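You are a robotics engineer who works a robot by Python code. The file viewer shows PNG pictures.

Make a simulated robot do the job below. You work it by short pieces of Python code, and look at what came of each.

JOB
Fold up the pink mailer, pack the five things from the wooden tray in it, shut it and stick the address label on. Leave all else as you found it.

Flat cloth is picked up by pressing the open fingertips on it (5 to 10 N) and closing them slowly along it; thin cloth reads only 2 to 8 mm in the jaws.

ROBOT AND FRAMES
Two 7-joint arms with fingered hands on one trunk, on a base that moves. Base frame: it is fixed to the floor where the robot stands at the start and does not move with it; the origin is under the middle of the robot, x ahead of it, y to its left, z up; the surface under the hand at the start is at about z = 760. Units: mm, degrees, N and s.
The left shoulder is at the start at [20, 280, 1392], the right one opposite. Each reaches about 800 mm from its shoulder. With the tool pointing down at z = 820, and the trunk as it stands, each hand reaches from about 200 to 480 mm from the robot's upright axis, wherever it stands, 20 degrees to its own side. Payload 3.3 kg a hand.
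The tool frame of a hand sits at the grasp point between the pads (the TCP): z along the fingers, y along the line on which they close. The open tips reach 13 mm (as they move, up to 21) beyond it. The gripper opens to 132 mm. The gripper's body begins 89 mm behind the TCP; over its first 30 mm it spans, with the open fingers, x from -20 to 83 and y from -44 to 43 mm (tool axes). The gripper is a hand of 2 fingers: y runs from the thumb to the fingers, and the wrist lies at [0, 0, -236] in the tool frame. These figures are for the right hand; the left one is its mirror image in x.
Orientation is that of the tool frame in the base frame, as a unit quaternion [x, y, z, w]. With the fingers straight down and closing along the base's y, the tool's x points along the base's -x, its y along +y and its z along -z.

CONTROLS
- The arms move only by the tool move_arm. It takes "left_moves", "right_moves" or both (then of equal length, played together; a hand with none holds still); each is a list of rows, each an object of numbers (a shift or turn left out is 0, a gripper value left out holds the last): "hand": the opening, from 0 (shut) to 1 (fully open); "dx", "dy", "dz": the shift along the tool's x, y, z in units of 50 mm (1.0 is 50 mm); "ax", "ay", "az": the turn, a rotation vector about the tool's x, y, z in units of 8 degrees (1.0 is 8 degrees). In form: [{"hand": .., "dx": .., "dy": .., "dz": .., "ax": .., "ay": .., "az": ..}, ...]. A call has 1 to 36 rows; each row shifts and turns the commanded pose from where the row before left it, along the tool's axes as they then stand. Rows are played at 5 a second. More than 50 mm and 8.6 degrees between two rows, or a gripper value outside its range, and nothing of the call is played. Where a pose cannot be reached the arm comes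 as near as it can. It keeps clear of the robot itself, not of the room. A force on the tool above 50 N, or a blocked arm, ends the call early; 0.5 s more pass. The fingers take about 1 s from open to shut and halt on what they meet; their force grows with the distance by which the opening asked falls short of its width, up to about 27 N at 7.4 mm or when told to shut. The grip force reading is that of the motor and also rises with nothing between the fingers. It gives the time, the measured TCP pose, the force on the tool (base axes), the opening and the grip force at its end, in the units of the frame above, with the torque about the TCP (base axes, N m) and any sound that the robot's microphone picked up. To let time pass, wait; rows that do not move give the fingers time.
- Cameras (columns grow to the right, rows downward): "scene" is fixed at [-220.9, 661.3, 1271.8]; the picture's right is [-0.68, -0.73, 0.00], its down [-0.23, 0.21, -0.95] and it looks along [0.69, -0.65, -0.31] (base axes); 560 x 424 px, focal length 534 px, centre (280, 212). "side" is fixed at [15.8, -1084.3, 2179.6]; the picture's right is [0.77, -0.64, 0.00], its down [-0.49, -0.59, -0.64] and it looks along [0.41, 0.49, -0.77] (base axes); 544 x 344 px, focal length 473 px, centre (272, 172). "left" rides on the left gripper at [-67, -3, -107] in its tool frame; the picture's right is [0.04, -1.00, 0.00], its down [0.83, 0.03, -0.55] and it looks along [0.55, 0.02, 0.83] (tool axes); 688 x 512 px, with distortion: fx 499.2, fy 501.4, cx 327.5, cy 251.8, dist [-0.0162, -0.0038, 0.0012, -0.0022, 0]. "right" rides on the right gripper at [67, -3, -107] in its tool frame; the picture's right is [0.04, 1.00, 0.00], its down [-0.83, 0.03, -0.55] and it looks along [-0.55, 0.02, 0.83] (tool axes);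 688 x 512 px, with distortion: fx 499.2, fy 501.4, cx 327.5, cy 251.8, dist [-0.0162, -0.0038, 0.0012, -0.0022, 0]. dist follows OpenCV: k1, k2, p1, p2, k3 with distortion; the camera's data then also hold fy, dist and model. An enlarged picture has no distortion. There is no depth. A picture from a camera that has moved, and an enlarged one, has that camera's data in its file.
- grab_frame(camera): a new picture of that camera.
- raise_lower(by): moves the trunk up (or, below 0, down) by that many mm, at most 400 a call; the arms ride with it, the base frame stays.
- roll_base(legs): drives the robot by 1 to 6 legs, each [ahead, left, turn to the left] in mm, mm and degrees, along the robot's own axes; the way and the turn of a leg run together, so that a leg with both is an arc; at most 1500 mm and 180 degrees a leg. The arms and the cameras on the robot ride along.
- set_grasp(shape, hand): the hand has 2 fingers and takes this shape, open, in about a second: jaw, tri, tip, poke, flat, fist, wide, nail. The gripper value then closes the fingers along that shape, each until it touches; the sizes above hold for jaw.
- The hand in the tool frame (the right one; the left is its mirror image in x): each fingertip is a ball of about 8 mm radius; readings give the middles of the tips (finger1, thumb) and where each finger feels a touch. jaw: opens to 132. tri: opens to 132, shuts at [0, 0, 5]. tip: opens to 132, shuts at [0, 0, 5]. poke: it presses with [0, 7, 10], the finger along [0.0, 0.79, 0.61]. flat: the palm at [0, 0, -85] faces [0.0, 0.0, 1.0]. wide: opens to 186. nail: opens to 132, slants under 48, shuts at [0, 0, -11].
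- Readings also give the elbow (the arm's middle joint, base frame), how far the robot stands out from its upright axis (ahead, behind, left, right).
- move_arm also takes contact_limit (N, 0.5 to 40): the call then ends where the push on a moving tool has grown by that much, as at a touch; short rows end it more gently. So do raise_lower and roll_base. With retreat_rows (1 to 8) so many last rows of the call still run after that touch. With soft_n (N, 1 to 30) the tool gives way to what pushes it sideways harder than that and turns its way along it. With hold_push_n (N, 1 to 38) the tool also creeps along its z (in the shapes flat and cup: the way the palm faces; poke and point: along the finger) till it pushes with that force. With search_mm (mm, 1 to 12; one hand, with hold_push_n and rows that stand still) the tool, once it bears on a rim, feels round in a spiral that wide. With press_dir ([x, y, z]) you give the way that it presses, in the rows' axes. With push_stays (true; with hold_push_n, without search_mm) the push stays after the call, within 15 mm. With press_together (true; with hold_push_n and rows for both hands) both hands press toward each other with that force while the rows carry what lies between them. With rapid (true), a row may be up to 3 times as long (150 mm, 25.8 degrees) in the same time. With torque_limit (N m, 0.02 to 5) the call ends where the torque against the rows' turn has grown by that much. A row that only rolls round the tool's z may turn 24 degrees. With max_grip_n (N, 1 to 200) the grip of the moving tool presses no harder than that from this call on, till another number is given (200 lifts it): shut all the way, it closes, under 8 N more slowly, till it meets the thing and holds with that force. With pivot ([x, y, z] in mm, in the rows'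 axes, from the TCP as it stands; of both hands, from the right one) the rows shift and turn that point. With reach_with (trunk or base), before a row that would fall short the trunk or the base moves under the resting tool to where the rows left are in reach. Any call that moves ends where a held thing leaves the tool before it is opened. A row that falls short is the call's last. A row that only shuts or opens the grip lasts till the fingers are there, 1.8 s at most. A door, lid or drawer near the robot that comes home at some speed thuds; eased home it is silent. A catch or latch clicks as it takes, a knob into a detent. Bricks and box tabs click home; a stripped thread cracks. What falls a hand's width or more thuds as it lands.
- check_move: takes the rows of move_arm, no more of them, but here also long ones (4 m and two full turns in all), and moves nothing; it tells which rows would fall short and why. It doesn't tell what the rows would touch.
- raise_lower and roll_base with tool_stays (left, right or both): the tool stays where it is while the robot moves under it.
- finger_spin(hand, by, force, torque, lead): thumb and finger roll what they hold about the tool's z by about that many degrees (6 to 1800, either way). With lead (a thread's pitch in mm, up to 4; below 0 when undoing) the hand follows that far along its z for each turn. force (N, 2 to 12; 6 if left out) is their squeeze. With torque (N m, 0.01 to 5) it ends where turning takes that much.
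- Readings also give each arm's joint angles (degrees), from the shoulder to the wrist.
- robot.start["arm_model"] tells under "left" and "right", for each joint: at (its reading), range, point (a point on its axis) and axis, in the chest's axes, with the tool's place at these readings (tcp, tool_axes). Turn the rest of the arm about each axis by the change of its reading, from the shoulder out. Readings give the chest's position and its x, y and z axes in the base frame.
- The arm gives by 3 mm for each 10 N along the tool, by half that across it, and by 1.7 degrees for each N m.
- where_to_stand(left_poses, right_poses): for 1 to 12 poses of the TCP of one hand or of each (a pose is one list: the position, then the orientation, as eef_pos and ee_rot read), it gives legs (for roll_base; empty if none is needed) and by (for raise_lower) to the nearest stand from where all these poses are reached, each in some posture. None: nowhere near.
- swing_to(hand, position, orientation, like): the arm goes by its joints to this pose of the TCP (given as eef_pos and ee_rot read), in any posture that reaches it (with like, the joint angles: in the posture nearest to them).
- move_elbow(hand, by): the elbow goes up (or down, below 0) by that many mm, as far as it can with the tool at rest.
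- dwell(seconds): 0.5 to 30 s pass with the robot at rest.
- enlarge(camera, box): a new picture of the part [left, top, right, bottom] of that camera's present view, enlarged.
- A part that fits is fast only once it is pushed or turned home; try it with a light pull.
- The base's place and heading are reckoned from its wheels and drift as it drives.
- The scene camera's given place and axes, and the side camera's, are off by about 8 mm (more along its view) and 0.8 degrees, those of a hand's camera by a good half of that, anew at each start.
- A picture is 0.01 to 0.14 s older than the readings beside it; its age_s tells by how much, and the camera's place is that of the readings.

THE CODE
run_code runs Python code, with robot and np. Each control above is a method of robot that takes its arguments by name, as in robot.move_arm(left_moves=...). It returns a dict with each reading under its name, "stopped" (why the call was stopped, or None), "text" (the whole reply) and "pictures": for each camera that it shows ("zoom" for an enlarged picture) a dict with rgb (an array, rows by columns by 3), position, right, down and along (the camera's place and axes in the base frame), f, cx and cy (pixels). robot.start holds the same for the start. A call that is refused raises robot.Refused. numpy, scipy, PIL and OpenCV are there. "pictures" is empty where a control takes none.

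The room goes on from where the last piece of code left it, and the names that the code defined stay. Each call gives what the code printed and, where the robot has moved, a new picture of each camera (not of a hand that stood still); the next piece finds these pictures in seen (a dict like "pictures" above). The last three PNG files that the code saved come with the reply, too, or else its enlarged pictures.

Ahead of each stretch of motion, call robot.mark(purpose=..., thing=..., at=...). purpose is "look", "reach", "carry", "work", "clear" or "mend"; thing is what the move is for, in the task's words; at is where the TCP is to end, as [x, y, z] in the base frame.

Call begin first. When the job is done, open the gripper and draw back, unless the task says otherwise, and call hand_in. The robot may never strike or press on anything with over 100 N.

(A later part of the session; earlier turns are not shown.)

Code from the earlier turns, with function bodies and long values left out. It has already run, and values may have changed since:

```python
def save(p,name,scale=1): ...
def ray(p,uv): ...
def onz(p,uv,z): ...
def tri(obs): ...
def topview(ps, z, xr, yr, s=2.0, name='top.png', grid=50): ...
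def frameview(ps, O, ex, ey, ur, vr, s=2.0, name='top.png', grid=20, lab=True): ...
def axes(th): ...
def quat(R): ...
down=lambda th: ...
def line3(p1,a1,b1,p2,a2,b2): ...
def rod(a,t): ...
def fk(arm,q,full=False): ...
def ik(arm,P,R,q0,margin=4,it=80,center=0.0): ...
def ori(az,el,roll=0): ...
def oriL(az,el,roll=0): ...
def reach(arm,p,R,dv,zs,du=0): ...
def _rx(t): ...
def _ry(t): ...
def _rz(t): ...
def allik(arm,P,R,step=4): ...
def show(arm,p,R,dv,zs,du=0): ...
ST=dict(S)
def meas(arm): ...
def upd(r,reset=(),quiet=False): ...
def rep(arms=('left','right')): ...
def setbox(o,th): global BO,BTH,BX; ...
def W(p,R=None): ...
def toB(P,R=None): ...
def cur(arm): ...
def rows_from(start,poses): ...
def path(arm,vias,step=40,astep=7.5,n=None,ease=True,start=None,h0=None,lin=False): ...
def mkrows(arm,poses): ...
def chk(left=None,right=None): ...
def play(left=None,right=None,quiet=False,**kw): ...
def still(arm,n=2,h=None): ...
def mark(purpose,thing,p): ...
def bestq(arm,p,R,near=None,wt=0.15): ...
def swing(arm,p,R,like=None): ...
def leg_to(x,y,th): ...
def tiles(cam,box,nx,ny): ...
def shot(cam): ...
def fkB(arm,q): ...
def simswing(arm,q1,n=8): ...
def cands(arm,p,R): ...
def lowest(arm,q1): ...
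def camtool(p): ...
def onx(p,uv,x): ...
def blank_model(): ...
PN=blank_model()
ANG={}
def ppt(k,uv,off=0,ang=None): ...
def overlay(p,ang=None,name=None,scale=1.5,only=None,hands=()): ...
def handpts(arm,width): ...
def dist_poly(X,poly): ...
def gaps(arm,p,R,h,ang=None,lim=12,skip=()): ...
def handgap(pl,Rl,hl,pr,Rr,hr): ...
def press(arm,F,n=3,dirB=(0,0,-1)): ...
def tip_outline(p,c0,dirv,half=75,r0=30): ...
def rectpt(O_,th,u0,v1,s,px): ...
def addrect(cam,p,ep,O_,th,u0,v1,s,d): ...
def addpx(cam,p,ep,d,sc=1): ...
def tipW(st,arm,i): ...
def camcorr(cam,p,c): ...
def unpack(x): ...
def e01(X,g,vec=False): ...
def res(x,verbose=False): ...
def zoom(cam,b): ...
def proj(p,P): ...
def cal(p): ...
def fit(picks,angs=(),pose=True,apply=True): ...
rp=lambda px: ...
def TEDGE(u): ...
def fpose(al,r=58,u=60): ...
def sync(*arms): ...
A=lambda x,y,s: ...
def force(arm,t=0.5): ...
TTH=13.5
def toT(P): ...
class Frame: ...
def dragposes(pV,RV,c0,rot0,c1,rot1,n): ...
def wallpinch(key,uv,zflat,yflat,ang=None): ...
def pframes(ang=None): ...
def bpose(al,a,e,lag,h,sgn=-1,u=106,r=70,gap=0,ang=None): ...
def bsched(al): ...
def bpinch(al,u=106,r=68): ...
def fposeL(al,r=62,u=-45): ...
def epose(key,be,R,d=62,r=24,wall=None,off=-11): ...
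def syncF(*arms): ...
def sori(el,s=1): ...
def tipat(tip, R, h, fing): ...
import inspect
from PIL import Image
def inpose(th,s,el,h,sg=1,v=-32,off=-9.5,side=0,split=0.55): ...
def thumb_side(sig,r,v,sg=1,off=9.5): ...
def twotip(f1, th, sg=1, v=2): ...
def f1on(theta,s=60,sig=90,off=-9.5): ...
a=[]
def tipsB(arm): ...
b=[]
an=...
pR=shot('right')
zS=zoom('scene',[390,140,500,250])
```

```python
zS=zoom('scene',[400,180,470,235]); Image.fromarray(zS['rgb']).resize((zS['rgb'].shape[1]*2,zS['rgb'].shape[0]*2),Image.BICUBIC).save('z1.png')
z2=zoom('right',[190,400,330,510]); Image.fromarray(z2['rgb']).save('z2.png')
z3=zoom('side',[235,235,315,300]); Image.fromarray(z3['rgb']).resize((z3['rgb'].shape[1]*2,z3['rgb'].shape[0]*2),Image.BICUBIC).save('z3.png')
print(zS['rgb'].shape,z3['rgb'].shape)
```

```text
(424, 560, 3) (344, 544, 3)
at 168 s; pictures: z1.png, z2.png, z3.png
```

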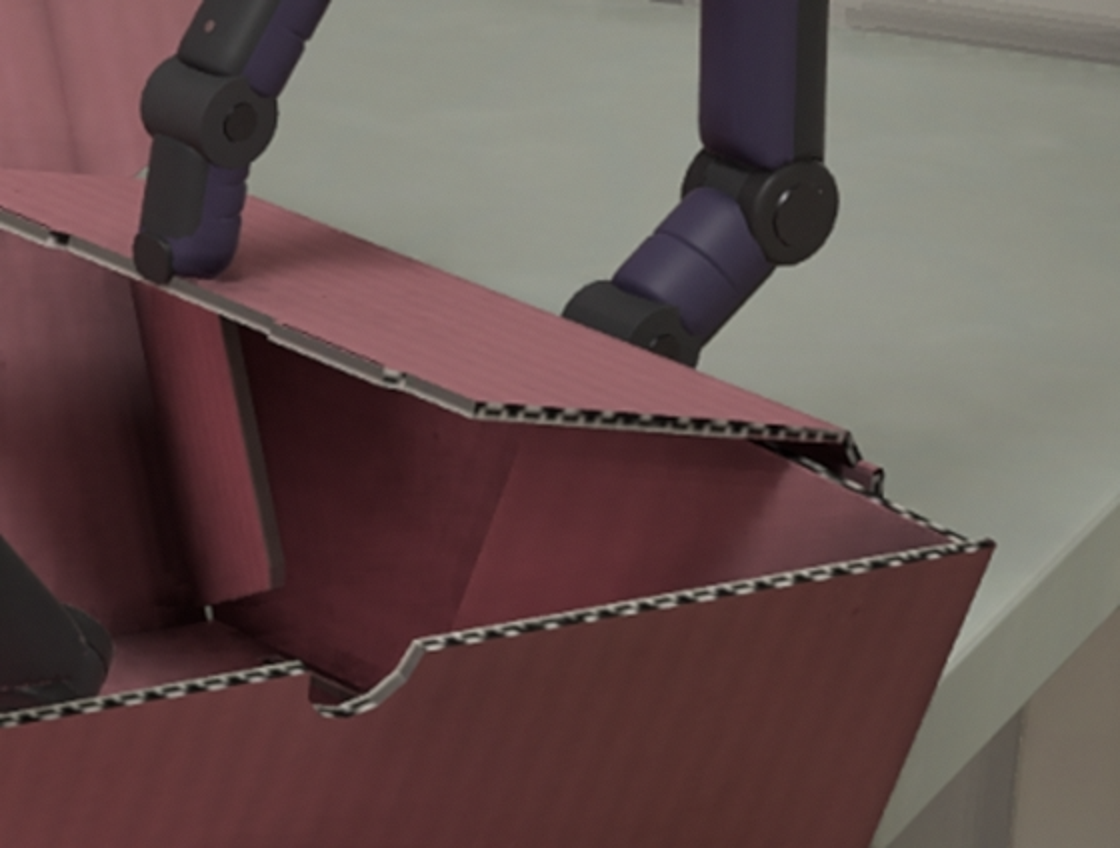

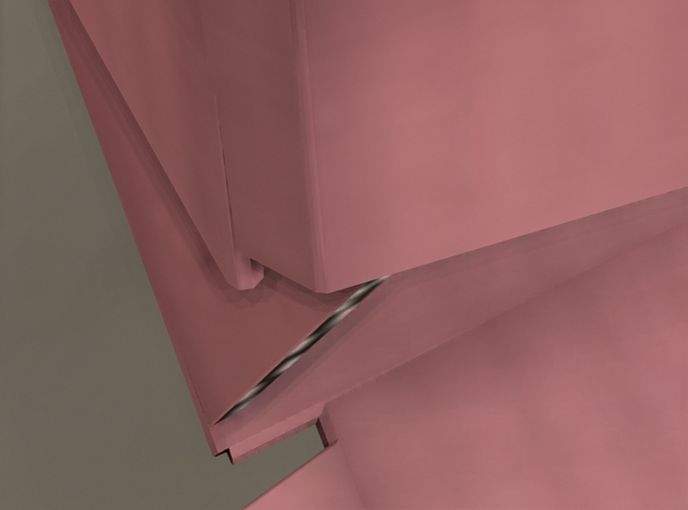

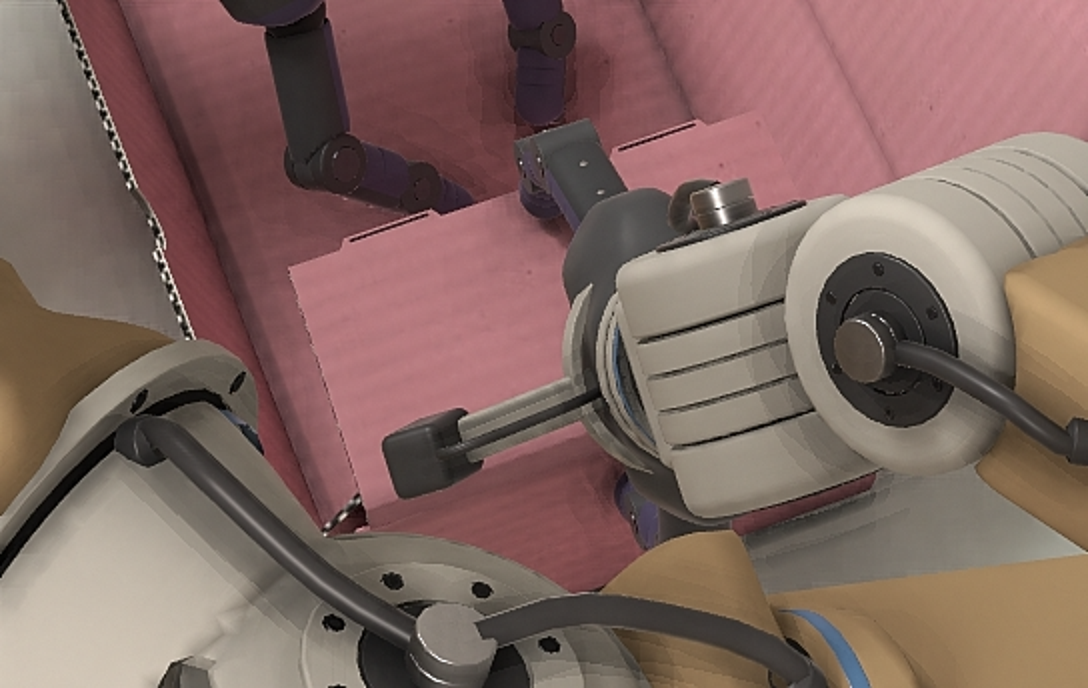

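```python
ANG.update(sideR=95,stripR=30,inR=45,feR=120,beR=120)
picks=[(zS,A(477,403,2),'inR',(289.1,-76),-1.8),(zS,A(848,432,2),'inR',(214.2,-79),-1.8),(zS,A(882,468,2),'sideR',(207.3,-83),-1.8),(zS,A(993,541,2),'front',(125.7,-159.8),-1.8),(zS,A(283,583,2),'beR',(202,88),-1.8),
 (z2,(325,293),'inR',(214.2,79),-1.8),(z2,(238,288),'sideR',(207.3,83),-1.8),(z2,(216,423),'back',(125.7,157),-1),(z3,A(289,267,2),'inR',(289.1,-76),-1.8),(z3,A(755,113,2),'inR',(289.1,76),-1.8),(pR,(466,394),'inR',(289.1,76),-1.8)]
fit(picks,angs=('sideR','stripR','inR','front','back','beR'),pose=True,apply=False)
fit(picks,angs=('sideR','stripR','inR','front','back','beR'),pose=False,apply=True)
overlay(zS,name='o1.png',scale=2); overlay(z2,name='o2.png',scale=1.3)
for k,uv in [('beR',(178,153)),('beR',(202,141)),('feR',(178,-153)),('feR',(202,-141)),('inR',(214.2,0)),('inR',(289,0))]: print(k,uv,np.round(ppt(k,uv),1))
print(PN['wingL'][3], PN['tuck'][3], PN['lid'][3])
```

```text
shift [ 0.   0.2 -0.6] {'sideR': 93.3, 'stripR': 34.5, 'inR': 43.0, 'front': 71.8, 'back': 67.5, 'beR': 118.6} res [1.  1.1 1.  0.1 0.2 1.3 0.9 1.3 0.6 2.2 2. ]
shift [ 0. -0. -0.] {'sideR': 92.8, 'stripR': 41.9, 'inR': 35.8, 'front': 71.6, 'back': 67.6, 'beR': 118.2} res [0.9 1.  1.4 0.2 0.2 1.9 0.5 1.2 1.3 2.  2.4]
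beR (178, 153) [101.   66.   82.8]
beR (202, 141) [89.6 41.8 79.8]
feR (178, -153) [ 99.6 -61.   81.3]
feR (202, -141) [ 87.6 -37.5  76.5]
inR (214.2, 0) [119.7   0.   82.6]
inR (289, 0) [46.  0. 95.]
[(-117.8, 161), (-130, 163), (-144, 171), (-158, 185), (-172, 205), (-186, 229), (-186, 288.8), (-117.8, 312)] [(-112, 320.2), (112, 320.2), (112, 372), (106, 385), (94, 391), (-94, 391), (-106, 385), (-112, 372)] [(-117.8, 159.8), (117.8, 159.8), (117.8, 320.2), (-117.8, 320.2)]
at 168 s; pictures: o1.png, o2.png
```

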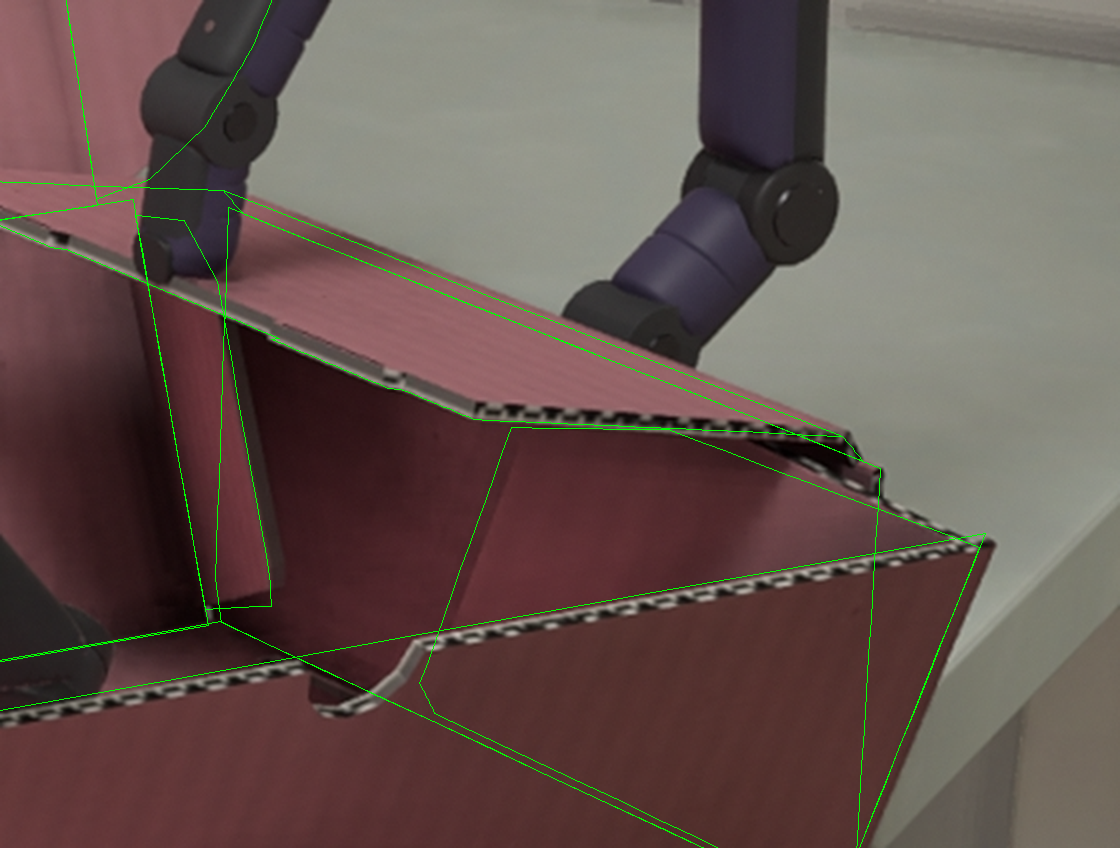

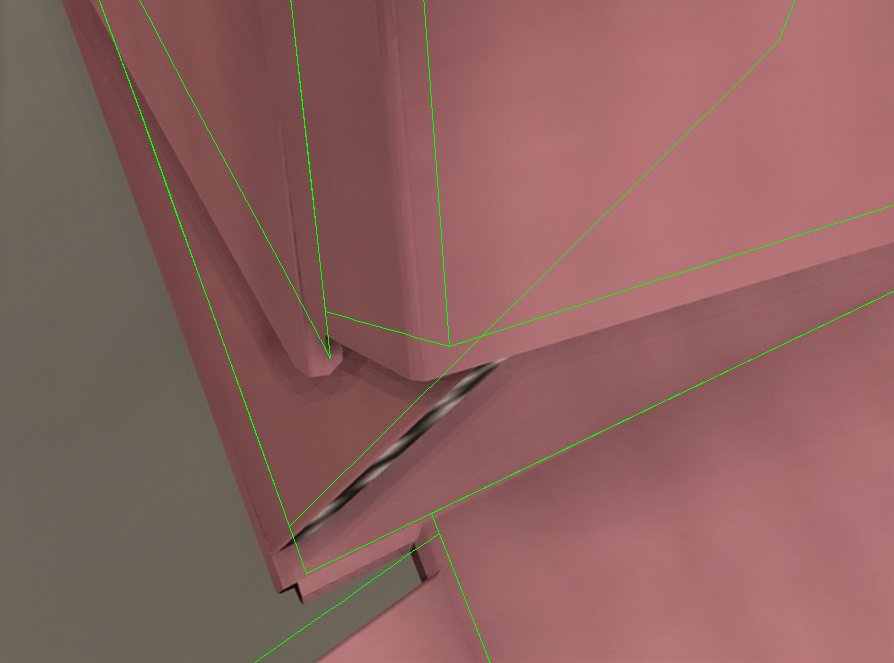

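```python
ANG.update(sideR=93,stripR=39,inR=39,front=71,back=66.5,feR=119,beR=119)
def tryp(arm,p,R):
    try:
        b=bestq(arm,np.array(p,float),R)
        return None if b is None else (np.round(b[0]),b[1])
    except Exception as e: return 'x '+str(e)[:30]
for key,uv in [('wingL',(-172,275)),('wingL',(-165,285)),('tuck',(-90,372)),('beL',(-180,138))]:
    for bk in (66,90):
        an=dict(ANG); an['back']=bk
        p=ppt(key,uv,0,an)
        print(key,uv,bk,np.round(p))
        for az,el in [(-55,55),(-75,45),(-65,35),(-70,65),(-50,35)]:
            print('   ',az,el,tryp('left',p,oriL(az,el)))
```

```text
wingL (-172, 275) 66 [-172.  156.  178.]
    -55 55 None
    -75 45 None
    -65 35 None
    -70 65 None
    -50 35 None
wingL (-172, 275) 90 [-172.   77.  193.]
    -55 55 (array([  89.,    8., -109.,   41.,  -48.,   39.,  140.]), 31)
    -75 45 None
    -65 35 None
    -70 65 None
    -50 35 (array([ 74.,  21., -87.,  48., -44.,  35., 132.]), 40)
wingL (-165, 285) 66 [-165.  160.  187.]
    -55 55 None
    -75 45 None
    -65 35 None
    -70 65 None
    -50 35 None
wingL (-165, 285) 90 [-165.   77.  203.]
    -55 55 (array([  89.,    9., -106.,   44.,  -51.,   36.,  140.]), 32)
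    -75 45 None
    -65 35 (array([  80.,    6., -122.,   22.,  -12.,   72.,  152.]), 20)
    -70 65 (array([  95.,   -6., -144.,   32.,  -23.,   63.,  156.]), 3)
    -50 35 (array([ 74.,  22., -83.,  52., -46.,  32., 132.]), 38)
tuck (-90, 372) 66 [-90. 193. 267.]
    -55 55 None
    -75 45 None
    -65 35 None
    -70 65 None
    -50 35 None
tuck (-90, 372) 90 [-90.  74. 290.]
    -55 55 (array([ 95.,  11., -90.,  63., -62.,  23., 152.]), 20)
    -75 45 (array([  99.,    3., -119.,   44.,  -36.,   63.,  144.]), 26)
    -65 35 (array([ 87.,  16., -91.,  55., -51.,  43., 136.]), 33)
    -70 65 (array([ 110.,   -5., -128.,   51.,  -41.,   54.,  156.]), 16)
    -50 35 (array([ 72.,  23., -62.,  76., -60.,  10., 144.]), 24)
beL (-180, 138) 66 [-180.  104.   51.]
    -55 55 None
    -75 45 None
    -65 35 None
    -70 65 None
    -50 35 None
beL (-180, 138) 90 [-180.   81.   56.]
    -55 55 None
    -75 45 None
    -65 35 None
    -70 65 None
    -50 35 None
at 168 s; pictures: none, as the robot has not moved
```

```python
syncF('left')
print(cur('left')[0], cur('right')[0])
Rn=oriL(-25,50)
pl=path('left',[(np.array([-18,0,55.]),oriL(-50,55),0.15),(np.array([-12,-50,104.]),oriL(-42,53),0.03),(np.array([-2,-118,102.]),oriL(-30,51),0.02),(np.array([4,-130,68.]),Rn,0.02)],step=40)
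pl+= [(np.array([5,-120,64.]),Rn,0.02),(np.array([5,-110,66.]),Rn,0.02),(np.array([5,-101,67.]),Rn,0.02),(np.array([5,-94,68.]),Rn,0.02)]
Rp,RR=cur('right')[:2]
pR1=np.array([102,3.0,82.])
prr=[(Rp+(pR1-Rp)*min(1,(i+1)/2),RR,0.51) for i in range(len(pl))]
for (p,R,h) in pl: print(np.round(p),round(float(h),2),gaps('left',p,R,h),handgap(p,R,h,pR1,RR,0.57))
an=dict(ANG); an['front']=90; print(gaps('left',*pl[-1],an))
chk(left=pl,right=prr)
```

```text
[-17.88569249  11.03526604   9.47921361] [102.5462289    2.          75.76614066]
[-18.   8.  32.] 0.2 {} (69.6, 't1.3', 'f2.5')
[-18.  -5.  66.] 0.13 {} (58.2, 't2.1', 'f2.5')
[-14. -32.  97.] 0.07 {} (58.8, 't2.5', 'f2.5')
[-10. -65. 104.] 0.03 {} (76.9, 't2.5', 'f2.5')
[  -5. -106.  103.] 0.02 {} (106.5, 'f2.5', 'f2.5')
[   1. -126.   88.] 0.02 {'front': (7.3, 'f2.5')} (122.6, 'f2.5', 'f2.5')
[   4. -130.   68.] 0.02 {'front': (8.3, 'f2.3')} (128.6, 'f2.5', 'f2.5')
[   5. -120.   64.] 0.02 {'front': (-0.7, 'f2.1')} (120.7, 'f2.5', 'f2.5')
[   5. -110.   66.] 0.02 {'front': (-9.7, 'f2.1')} (111.5, 't2.5', 'f2.5')
[   5. -101.   67.] 0.02 {'front': (-8.3, 't2.4')} (103.2, 't2.5', 'f2.5')
[  5. -94.  68.] 0.02 {'front': (-8.9, 't2.2')} (96.8, 't2.5', 'f2.5')
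{'front': (-3.7, 'f2.5')}
left_moves 11 every row is in reach
left fingertips at the last pose, as now bent (base frame): [[445.0, -400.0, 823.0], [411.0, -437.0, 823.0]]
right_moves 11 every row is in reach
right fingertips at the last pose, as now bent (base frame): [[506.0, -495.0, 865.0], [481.0, -573.0, 821.0]]
at 168 s; pictures: scene, side
```

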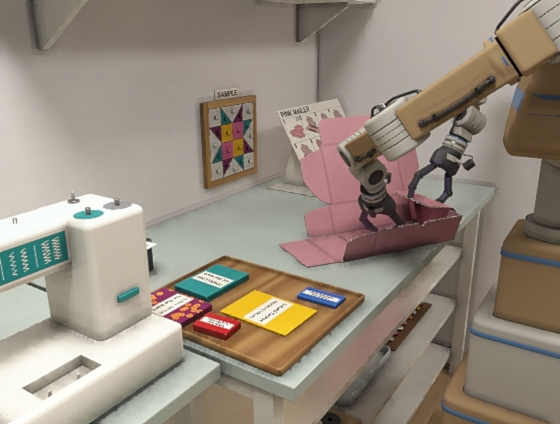

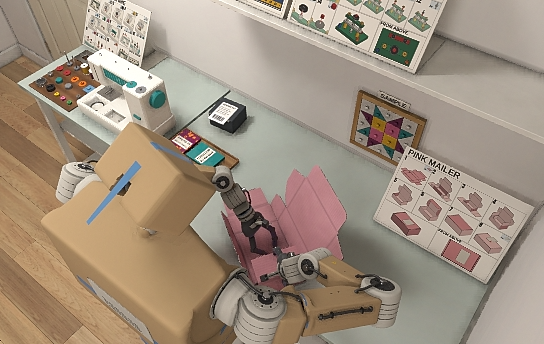

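```python
pl=path('left',[(np.array([-18,0,55.]),oriL(-50,55),0.15),(np.array([-10,-50,104.]),oriL(-42,53),0.03),(np.array([10,-120,103.]),oriL(-30,51),0.02),(np.array([24,-130,68.]),Rn,0.02)],step=40)
pl+= [(np.array([25,-119,63.]),Rn,0.02),(np.array([25,-109,65.]),Rn,0.02),(np.array([25,-102,66.]),Rn,0.02),(np.array([25,-97,66.]),Rn,0.02)]
prr=[(Rp+(pR1-Rp)*min(1,(i+1)/2),RR,0.51) for i in range(len(pl))]
mark('mend','front wall of the pink mailer',pl[-1][0])
r=play(left=pl,right=prr)
rep()
print(ST.get('right_touch'), ST['right_moment'], tipsB('right'))
pR=shot('right'); pL=shot('left'); zS=zoom('scene',[390,150,490,250])
an=dict(ANG); an.update(front=90,feR=92)
overlay(pL,an,name='o1.png'); overlay(zS,an,name='o2.png',scale=1.6)
```

```text
left joints allow a turn about the tool's z of: [360.0, -90.0]|right joints allow a turn about the tool's z of: [80.0, -270.0]
left t 171.4 box [  24.2 -101.6   61.7] cmd-meas [0.8 4.6 4.3] ang 0.9 F [-0.6 -0.6 -0.2] w 3.0 g 0.1 q [ 27  28 -79 115 -20 -54 141]
right t 171.4 box [100.3   4.3  84.7] cmd-meas [ 1.7 -1.3 -2.7] ang 0.3 F [-0.6 -0.2  7. ] w 72.2 g 15.3 q [  69   39 -106  120  -38  -35   92]
[[0.5, 47.0, 12.8], [-0.1, -37.9, 6.8]] [0.05, 0.0, -0.02] [array([ 57.7,   3.6, 103.2]), array([136.5,   4.3,  60.3])]
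at 171 s; pictures: scene, right, left, side, o1.png, o2.png
```

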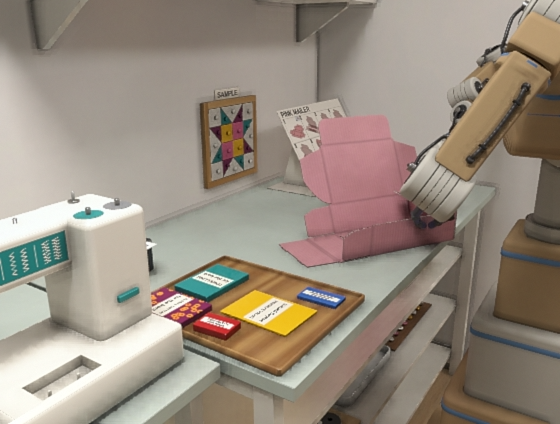

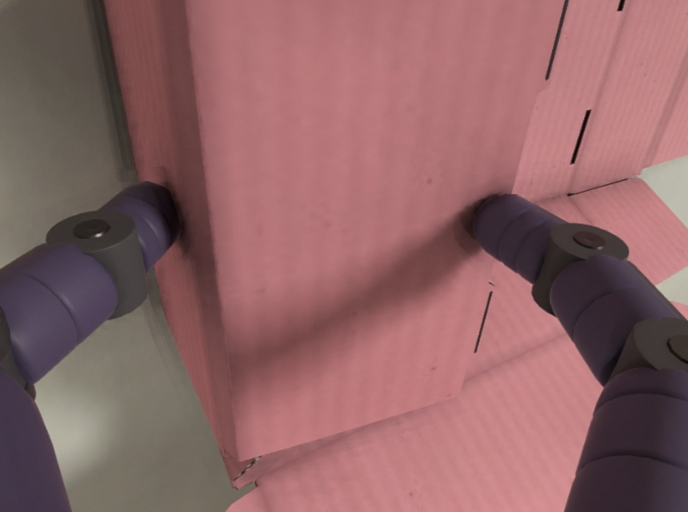

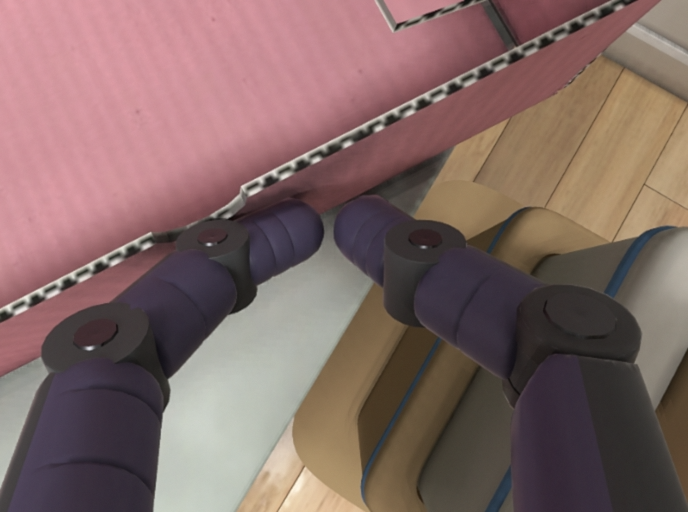

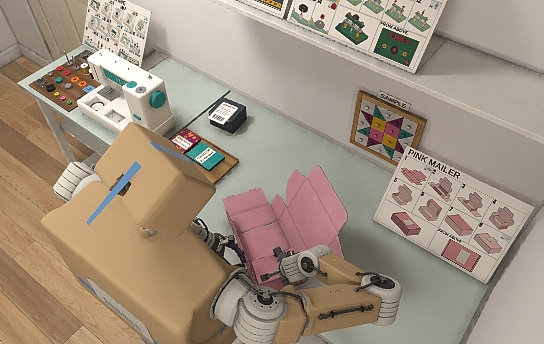

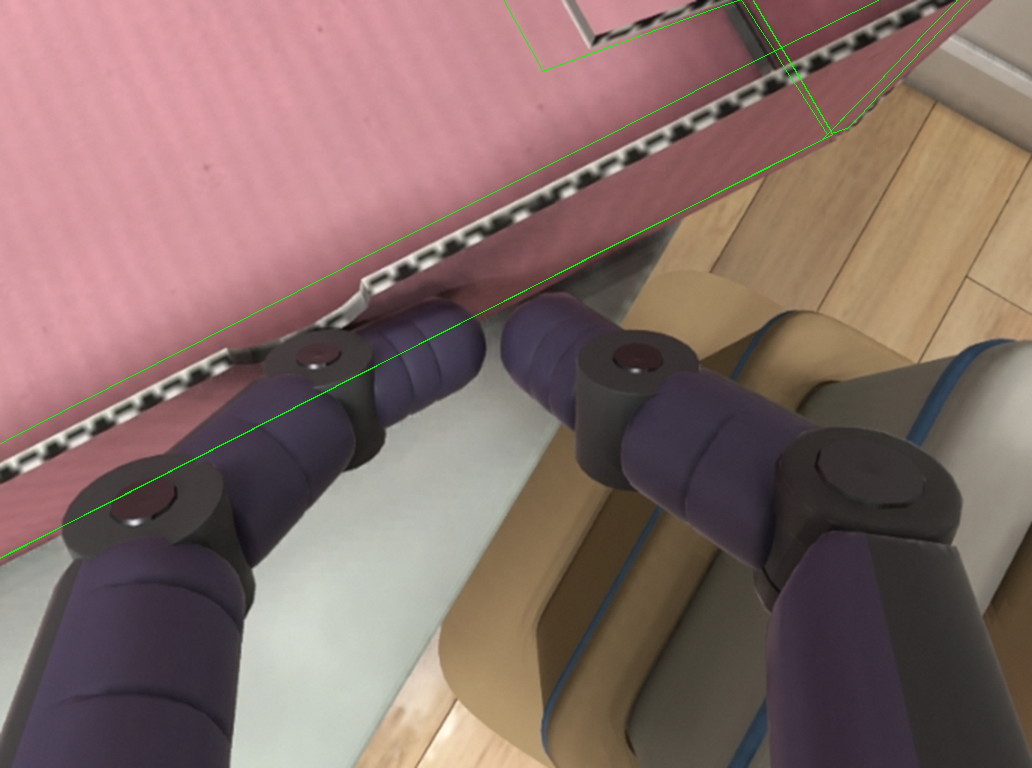

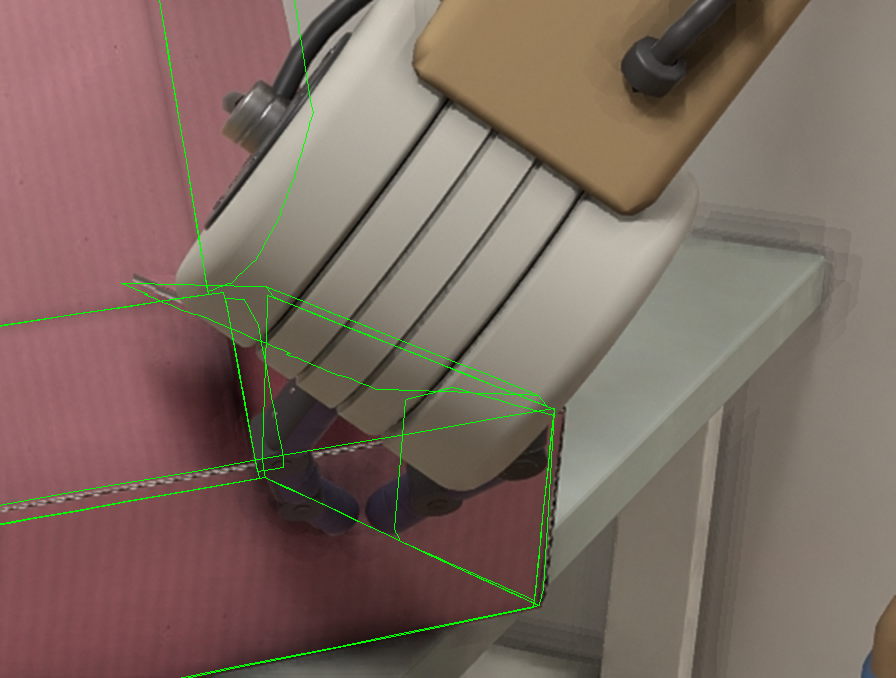

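```python
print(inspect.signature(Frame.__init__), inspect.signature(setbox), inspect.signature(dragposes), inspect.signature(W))
print(toT(BO), BTH-TTH)
sync('left')
ANG.update(front=77,feR=92,sideR=90)
with Frame(10,62,10):
    print(BO,BTH)
    print('R', tryp('right',pR1,RR), tryp('right',[122,2,35],sori(92)), tryp('right',[122,2,35],sori(100)))
    for bk in (66,90):
        an=dict(ANG); an['back']=bk
        p=ppt('wingL',(-165,262),0,an)
        for az,el in [(-70,35),(-80,30),(-80,45)]:
            print(bk,np.round(p),az,el,tryp('left',p,oriL(az,el)))
    print('ears',tryp('left',[-150,110,45],oriL(-108,38,64)),tryp('left',[-95,34,40],oriL(-108,38,64)),tryp('left',[-170,-110,45],oriL(-72,38,116)),tryp('left',[-95,-34,40],oriL(-72,38,116)))
    print('side',tryp('left',[-300,-45,-5],sori(8,-1)),tryp('left',[-125,0,125],sori(10,-1)),tryp('left',[-122,0,35],sori(92,-1)))
```

```text
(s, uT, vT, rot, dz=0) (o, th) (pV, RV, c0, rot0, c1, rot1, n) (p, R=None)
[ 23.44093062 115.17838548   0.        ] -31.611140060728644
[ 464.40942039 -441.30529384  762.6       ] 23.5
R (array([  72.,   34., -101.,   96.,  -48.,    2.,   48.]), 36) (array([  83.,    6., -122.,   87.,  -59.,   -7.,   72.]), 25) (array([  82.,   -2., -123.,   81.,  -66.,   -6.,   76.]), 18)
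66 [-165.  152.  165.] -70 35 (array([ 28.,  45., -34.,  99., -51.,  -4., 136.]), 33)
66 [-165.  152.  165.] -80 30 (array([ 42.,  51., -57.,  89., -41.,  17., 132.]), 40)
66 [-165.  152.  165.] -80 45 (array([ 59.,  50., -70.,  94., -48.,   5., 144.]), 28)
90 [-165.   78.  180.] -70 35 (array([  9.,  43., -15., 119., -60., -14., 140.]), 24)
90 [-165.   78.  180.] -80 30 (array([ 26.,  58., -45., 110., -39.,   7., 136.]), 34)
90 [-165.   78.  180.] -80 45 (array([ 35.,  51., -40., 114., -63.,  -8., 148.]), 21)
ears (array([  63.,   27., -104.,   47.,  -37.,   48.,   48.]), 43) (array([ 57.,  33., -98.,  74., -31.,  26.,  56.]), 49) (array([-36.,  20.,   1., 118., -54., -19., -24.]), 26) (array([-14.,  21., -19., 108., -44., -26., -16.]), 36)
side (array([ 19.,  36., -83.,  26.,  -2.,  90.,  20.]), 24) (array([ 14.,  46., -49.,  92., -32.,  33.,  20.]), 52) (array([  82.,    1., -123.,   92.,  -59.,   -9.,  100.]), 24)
at 171 s; pictures: none, as the robot has not moved
```

```python
def Rz(d): return rod(np.array([0,0,1.]),np.radians(d))
def inframe(p,R,uT,vT,rot):
    with Frame(uT,vT,rot):
        P,RW=W(np.array(p,float),R)
    return toB(P,RW)
pf,Rf=inframe([102,3,87.],RR,10,62,10)
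ps_,Rs_=inframe([-238,105,215.],oriL(-76,33),10,62,10)
print(pf,ps_)
N=14
p0=np.array([102,3,87.])
prr=[(np.array([102,3,84.5]),RR,0.51),(p0,RR,0.51),(p0,RR,0.51)]
for i in range(N-3):
    t=(i+1)/(N-3); t=t*t*(3-2*t)*0.7+0.3*t
    prr.append((p0+(pf-p0)*t,Rz(41.6*t)@RR,0.51))
pl=[(np.array([22,-118,74.]),Rn,0.02),(np.array([12,-130,105.]),oriL(-26,49),0.04),(np.array([-10,-135,138.]),oriL(-27,47),0.08)]
pl+=path('left',[(np.array([-110,-125,190.]),oriL(-30,40),0.3),(ps_,Rs_,0.5)],start=pl[-1][:2],h0=0.08,n=N-3,ease=False)
print(len(pl),len(prr))
for a_,b_ in zip(pl,prr): print(np.round(a_[0]),np.round(b_[0]),handgap(*a_,b_[0],b_[1],0.55)[0])
chk(left=pl,right=prr)
```

```text
[90.6969194  17.64518113 87.        ] [-231.24583945 -131.87692434  215.        ]
14 14
[  22. -118.   74.] [102.   3.  84.] 110.2
[  12. -130.  105.] [102.   3.  87.] 120.9
[ -10. -135.  138.] [102.   3.  87.] 136.9
[ -28. -132.  150.] [102.   4.  87.] 142.9
[ -47. -129.  162.] [101.   5.  87.] 150.9
[ -66. -127.  172.] [100.   6.  87.] 160.9
[ -85. -126.  181.] [98.  8. 87.] 172.6
[-105. -125.  188.] [97.  9. 87.] 185.9
[-125. -125.  194.] [96. 11. 87.] 200.8
[-146. -125.  200.] [94. 13. 87.] 216.9
[-166. -126.  205.] [93. 15. 87.] 234.2
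[-188. -128.  210.] [92. 16. 87.] 252.5
[-209. -129.  213.] [91. 17. 87.] 271.5
[-231. -132.  215.] [91. 18. 87.] 291.2
left_moves 14 every row is in reach
left fingertips at the last pose, as now bent (base frame): [[478.0, -180.0, 974.0], [463.0, -191.0, 975.0]]
right_moves 14 every row is in reach
right fingertips at the last pose, as now bent (base frame): [[492.0, -494.0, 867.0], [523.0, -566.0, 825.0]]
at 171 s; pictures: scene, side
```

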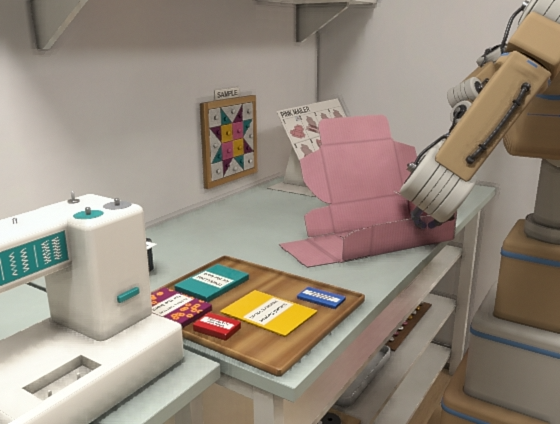

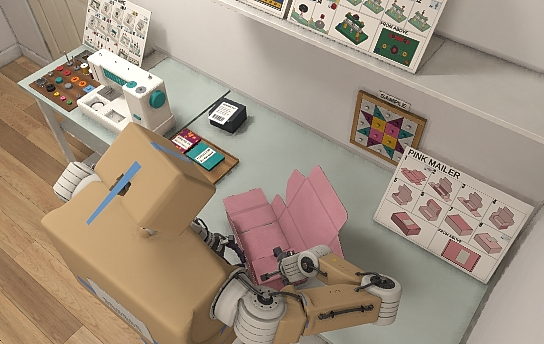

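```python
mark('carry','pink mailer',prr[-1][0])
r=play(left=pl,right=prr)
with Frame(10,62,10):
    o_,t_=BO.copy(),BTH
setbox(o_,t_)
rep()
print(ST.get('right_touch'), ST['right_moment'], tipsB('right'))
pR=shot('right'); pL=shot('left'); pS=shot('scene'); pD=shot('side')
overlay(pL,name='o1.png'); overlay(pR,name='o2.png'); zS=zoom('scene',[280,100,520,300]); overlay(zS,name='o3.png',scale=1.8)
```

```text
left joints allow a turn about the tool's z of: [320.0, -30.0]|right joints allow a turn about the tool's z of: [130.0, -240.0]
left t 174.7 box [-237.3  107.2  215. ] cmd-meas [-0.7 -2.2  0. ] ang 0.3 F [0.4 0.2 0.5] w 65.6 g 0.1 q [ 40  73 -58 112 -33  16 145]
right t 174.7 box [100.6   3.4  86. ] cmd-meas [ 1.4 -0.4  1. ] ang 0.7 F [1.2 0.2 4. ] w 70.6 g 10.8 q [  78   34 -110   99  -42    4   53]
[[3.2, 45.0, 13.1], [0.3, -37.5, 6.8]] [0.0, 0.06, -0.13] [array([ 59.1,   4. , 103.3]), array([136.8,   3. ,  61.6])]
at 175 s; pictures: scene, right, left, side, o1.png, o2.png, o3.png
```

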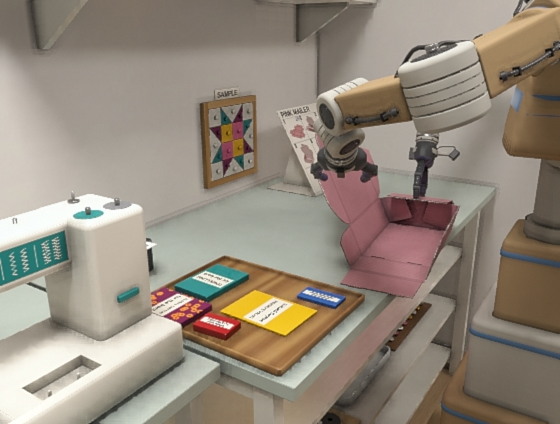

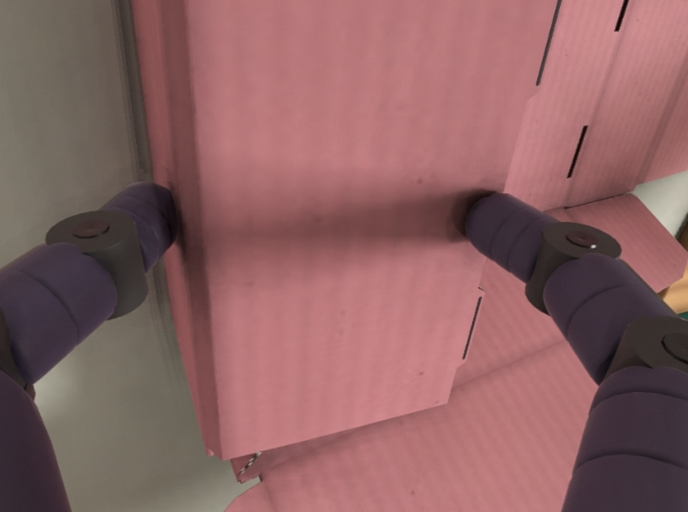

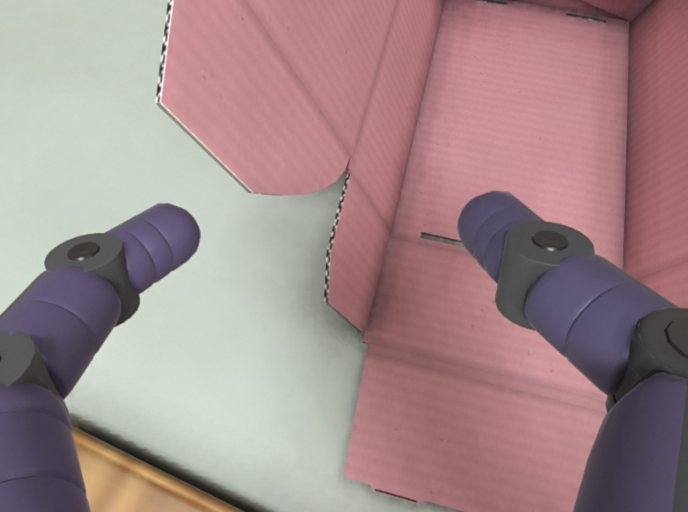

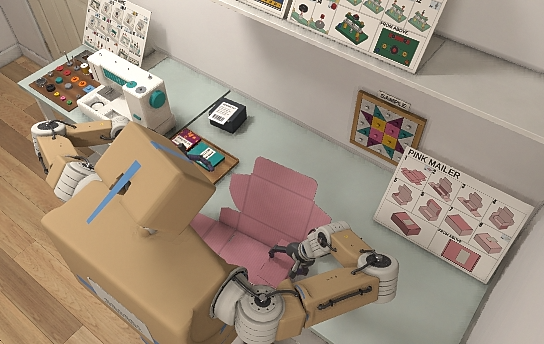

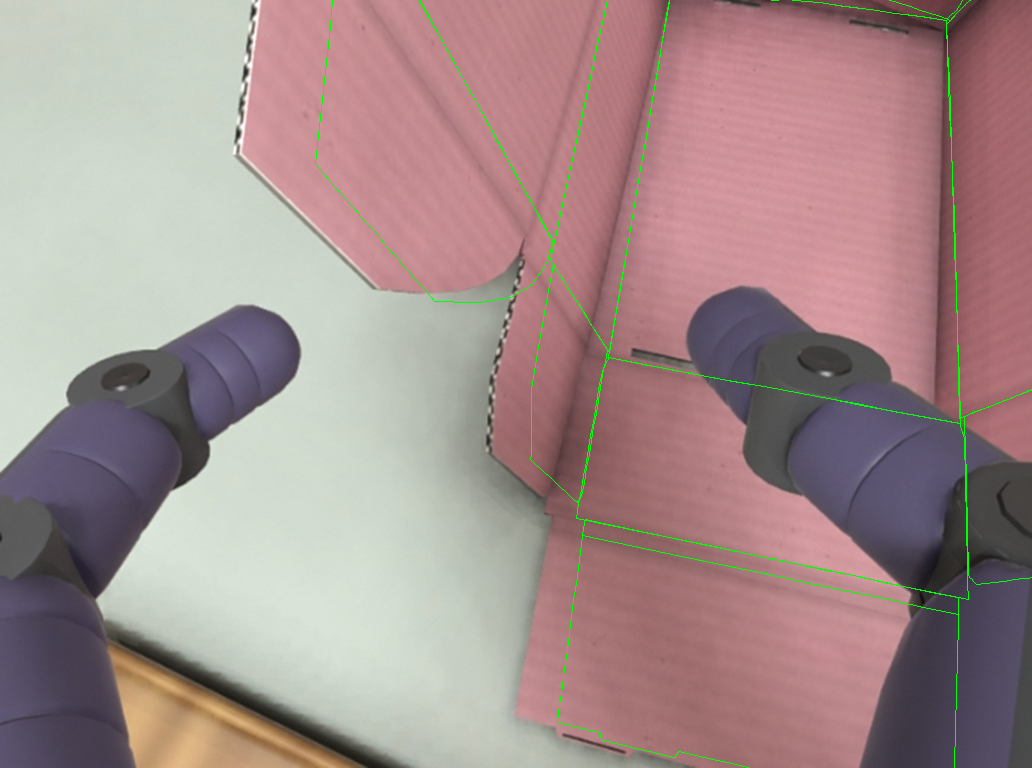

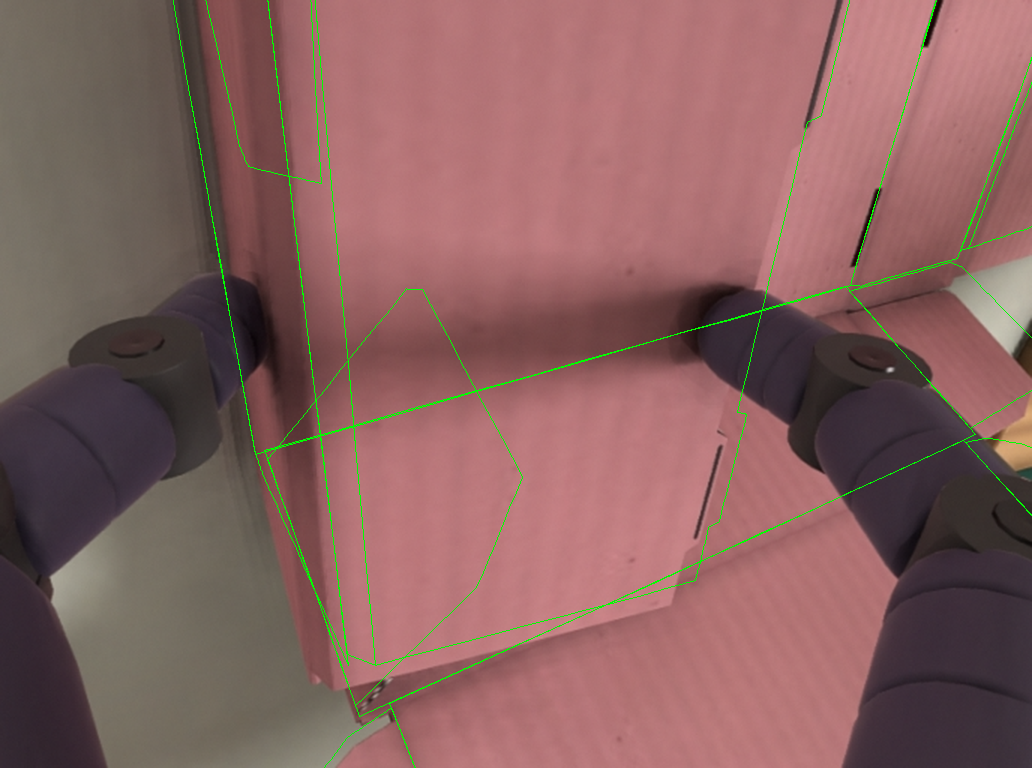

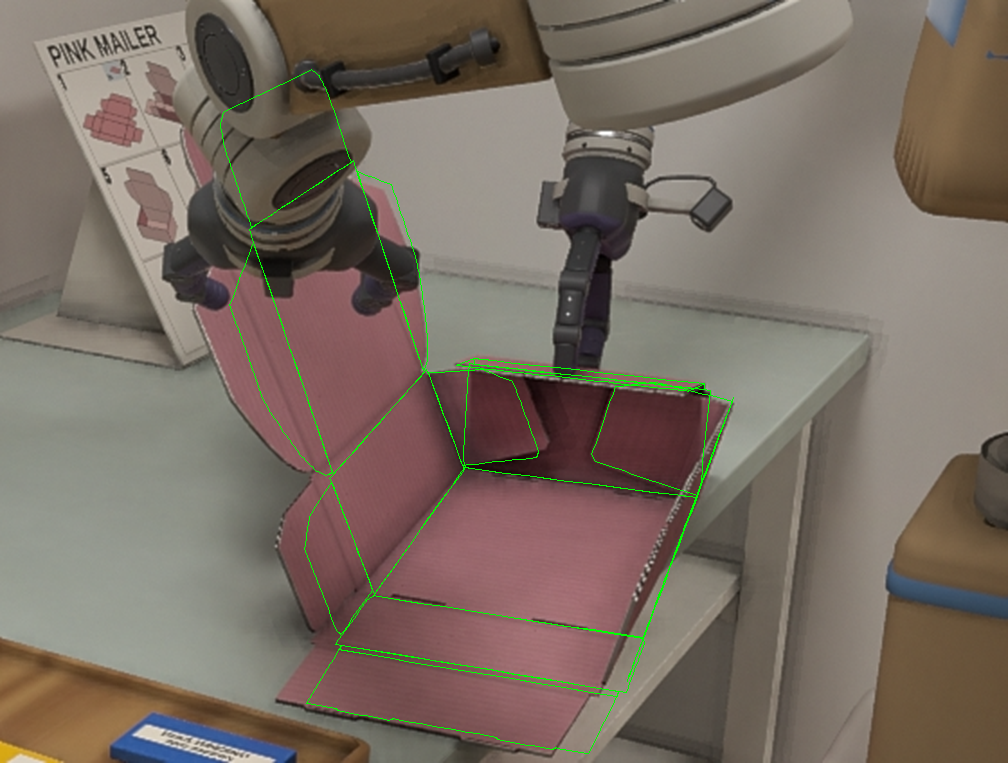

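```python
picks=[(pL,A(239,154,1.5),'wingL',(-186,288.8)),(pL,A(378,289,1.5),'wingL',(-186,229)),(pL,A(492,452,1.5),'beL',(-202,141)),(pL,A(517,716,1.5),'inL',(-289.1,76)),(pL,A(545,514,1.5),'sideL',(-207.3,83)),
(zS,A(277,700,1.8),'inL',(-289.1,76)),(zS,A(552,753,1.8),'inL',(-289.1,-76)),(zS,A(733,402,1.8),'front',(125.7,-159.8)),(zS,A(465,468,1.8),'base',(126,81)),(pR,A(357,721,1.5),'back',(125.7,159),-1.8),(pR,A(672,603,1.5),'inR',(289.1,76),-1.8),(pR,A(312,680,1.5),'sideR',(207.3,83),-1.8)]
fit(picks,angs=('sideR','inR','front','back','lid'),pose=True,apply=True)
print(toT(BO),BTH-TTH,ANG)
overlay(pL,name='o1.png'); overlay(zS,name='o3.png',scale=1.8)
rep(); print(tipsB('right'))
```

```text
shift [-4.6  5.3 -2.3] {'sideR': 84.3, 'inR': 45.5, 'front': 75.7, 'back': 63.7, 'lid': 2.3} res [0.4 0.6 0.3 0.7 0.2 1.3 0.8 0.5 0.6 0.6 0.2 0.4]
[ 4.52032368 66.45242633  0.        ] 7.699340080126191 {'front': 75.7489340368454, 'pitch': 0, 'z': 0, 'roll': 0, 'back': 63.694019346492986, 'lid': 2.2915198103110828, 'tuck': 0, 'sideL': 0, 'beR': 119, 'feR': 92, 'stripR': 39, 'inR': 45.52113914977331, 'sideR': 84.34859722011407}
left t 174.7 box [-236.6   92.5  215. ] cmd-meas [-0.6 -2.2  0. ] ang 0.3 F [0.4 0.3 0.5] w 65.6 g 0.1 q [ 40  73 -58 112 -33  16 145]
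right t 174.7 box [105.2   2.3  86. ] cmd-meas [ 1.4 -0.3  1. ] ang 0.7 F [1.1 0.2 4. ] w 70.6 g 10.8 q [  78   34 -110   99  -42    4   53]
[array([ 63.7,   1.2, 103.3]), array([141.4,   3.3,  61.6])]
at 175 s; pictures: o1.png, o3.png
```

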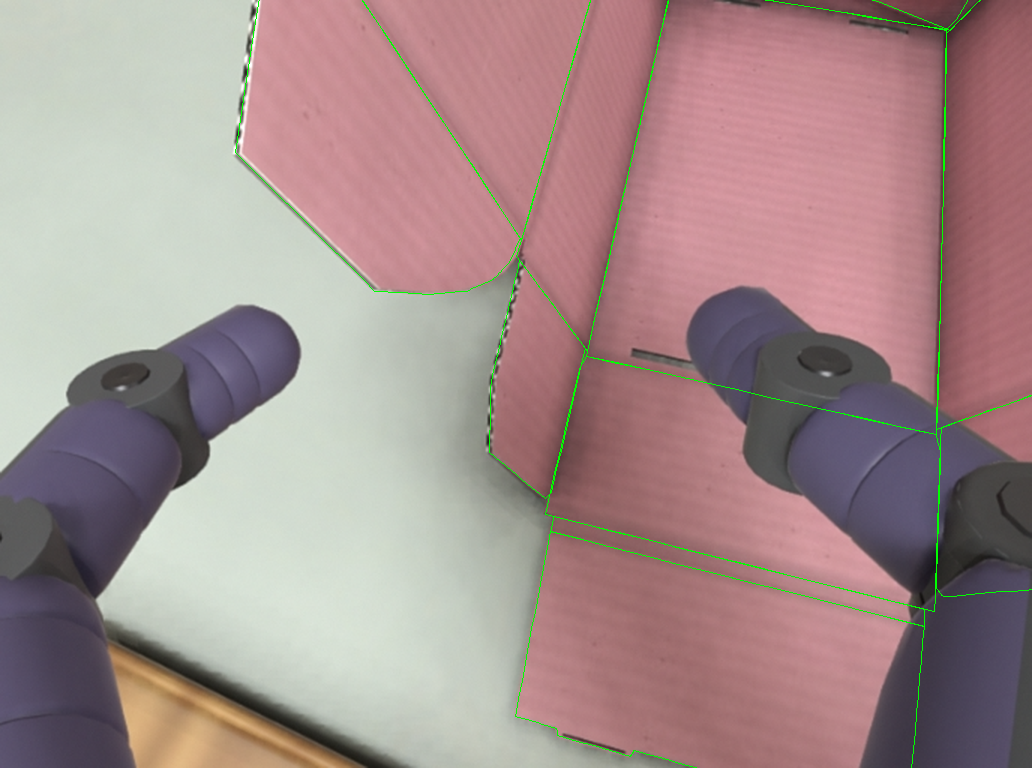

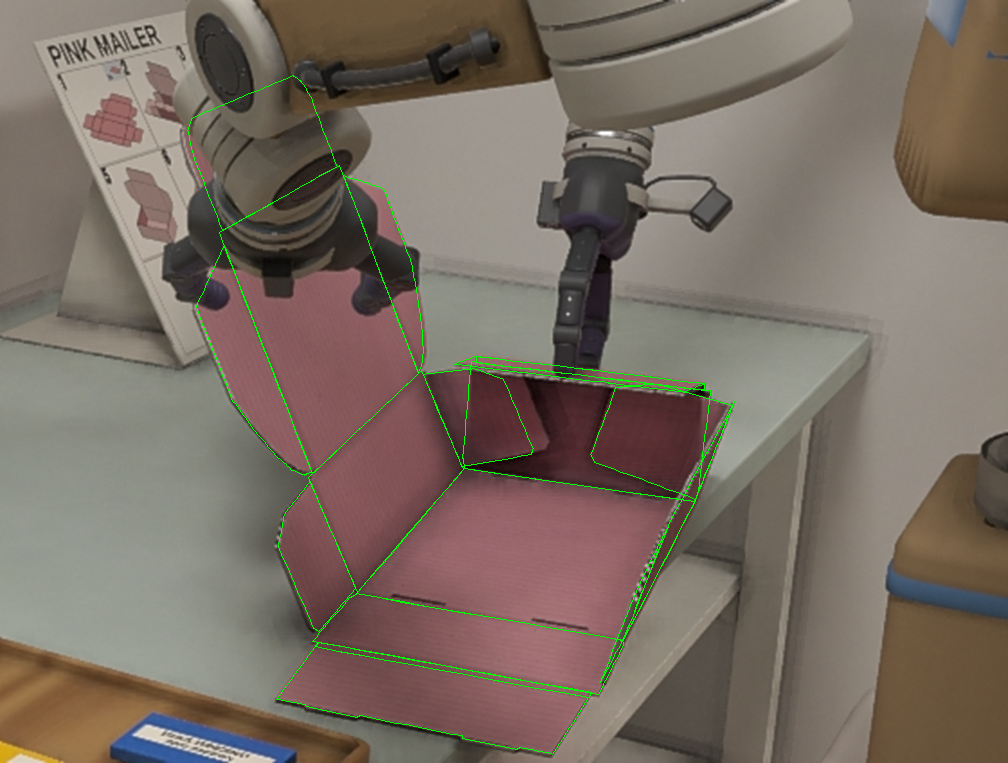

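```python
sync('left')
Rw=oriL(-80,30)
def wingp(bk,uv=(-166,260)):
    an=dict(ANG); an['back']=bk
    return ppt('wingL',uv,-0.9,an),an
pw,_=wingp(63.7)
pl=path('left',[(pw+np.array([-48,-14,26.]),Rw,0.45),(pw,Rw,0.28)],step=32)
for bk,h in [(66,.14),(71,.09),(77,.08),(83,.08),(88,.08),(91,.08)]:
    p,an=wingp(bk); pl.append((p,Rw,h))
for i,(p,R,h) in enumerate(pl):
    print(np.round(p),round(float(h),2),gaps('left',p,R,h) if i<len(pl)-6 else '')
chk(left=pl)
```

```text
[-233.  111.  207.] 0.49 {}
[-222.  136.  194.] 0.46 {}
[-206.  149.  180.] 0.41 {}
[-180.  157.  167.] 0.32 {}
[-166.  158.  161.] 0.28 {}
[-166.  151.  163.] 0.14 
[-166.  137.  169.] 0.09 
[-166.  118.  174.] 0.08 
[-166.  100.  177.] 0.08 
[-166.   84.  178.] 0.08 
[-166.   75.  178.] 0.08 
left_moves 11 every row is in reach
left fingertips at the last pose, as now bent (base frame): [[515.0, -237.0, 937.0], [444.0, -278.0, 937.0]]
at 175 s; pictures: scene, side
```

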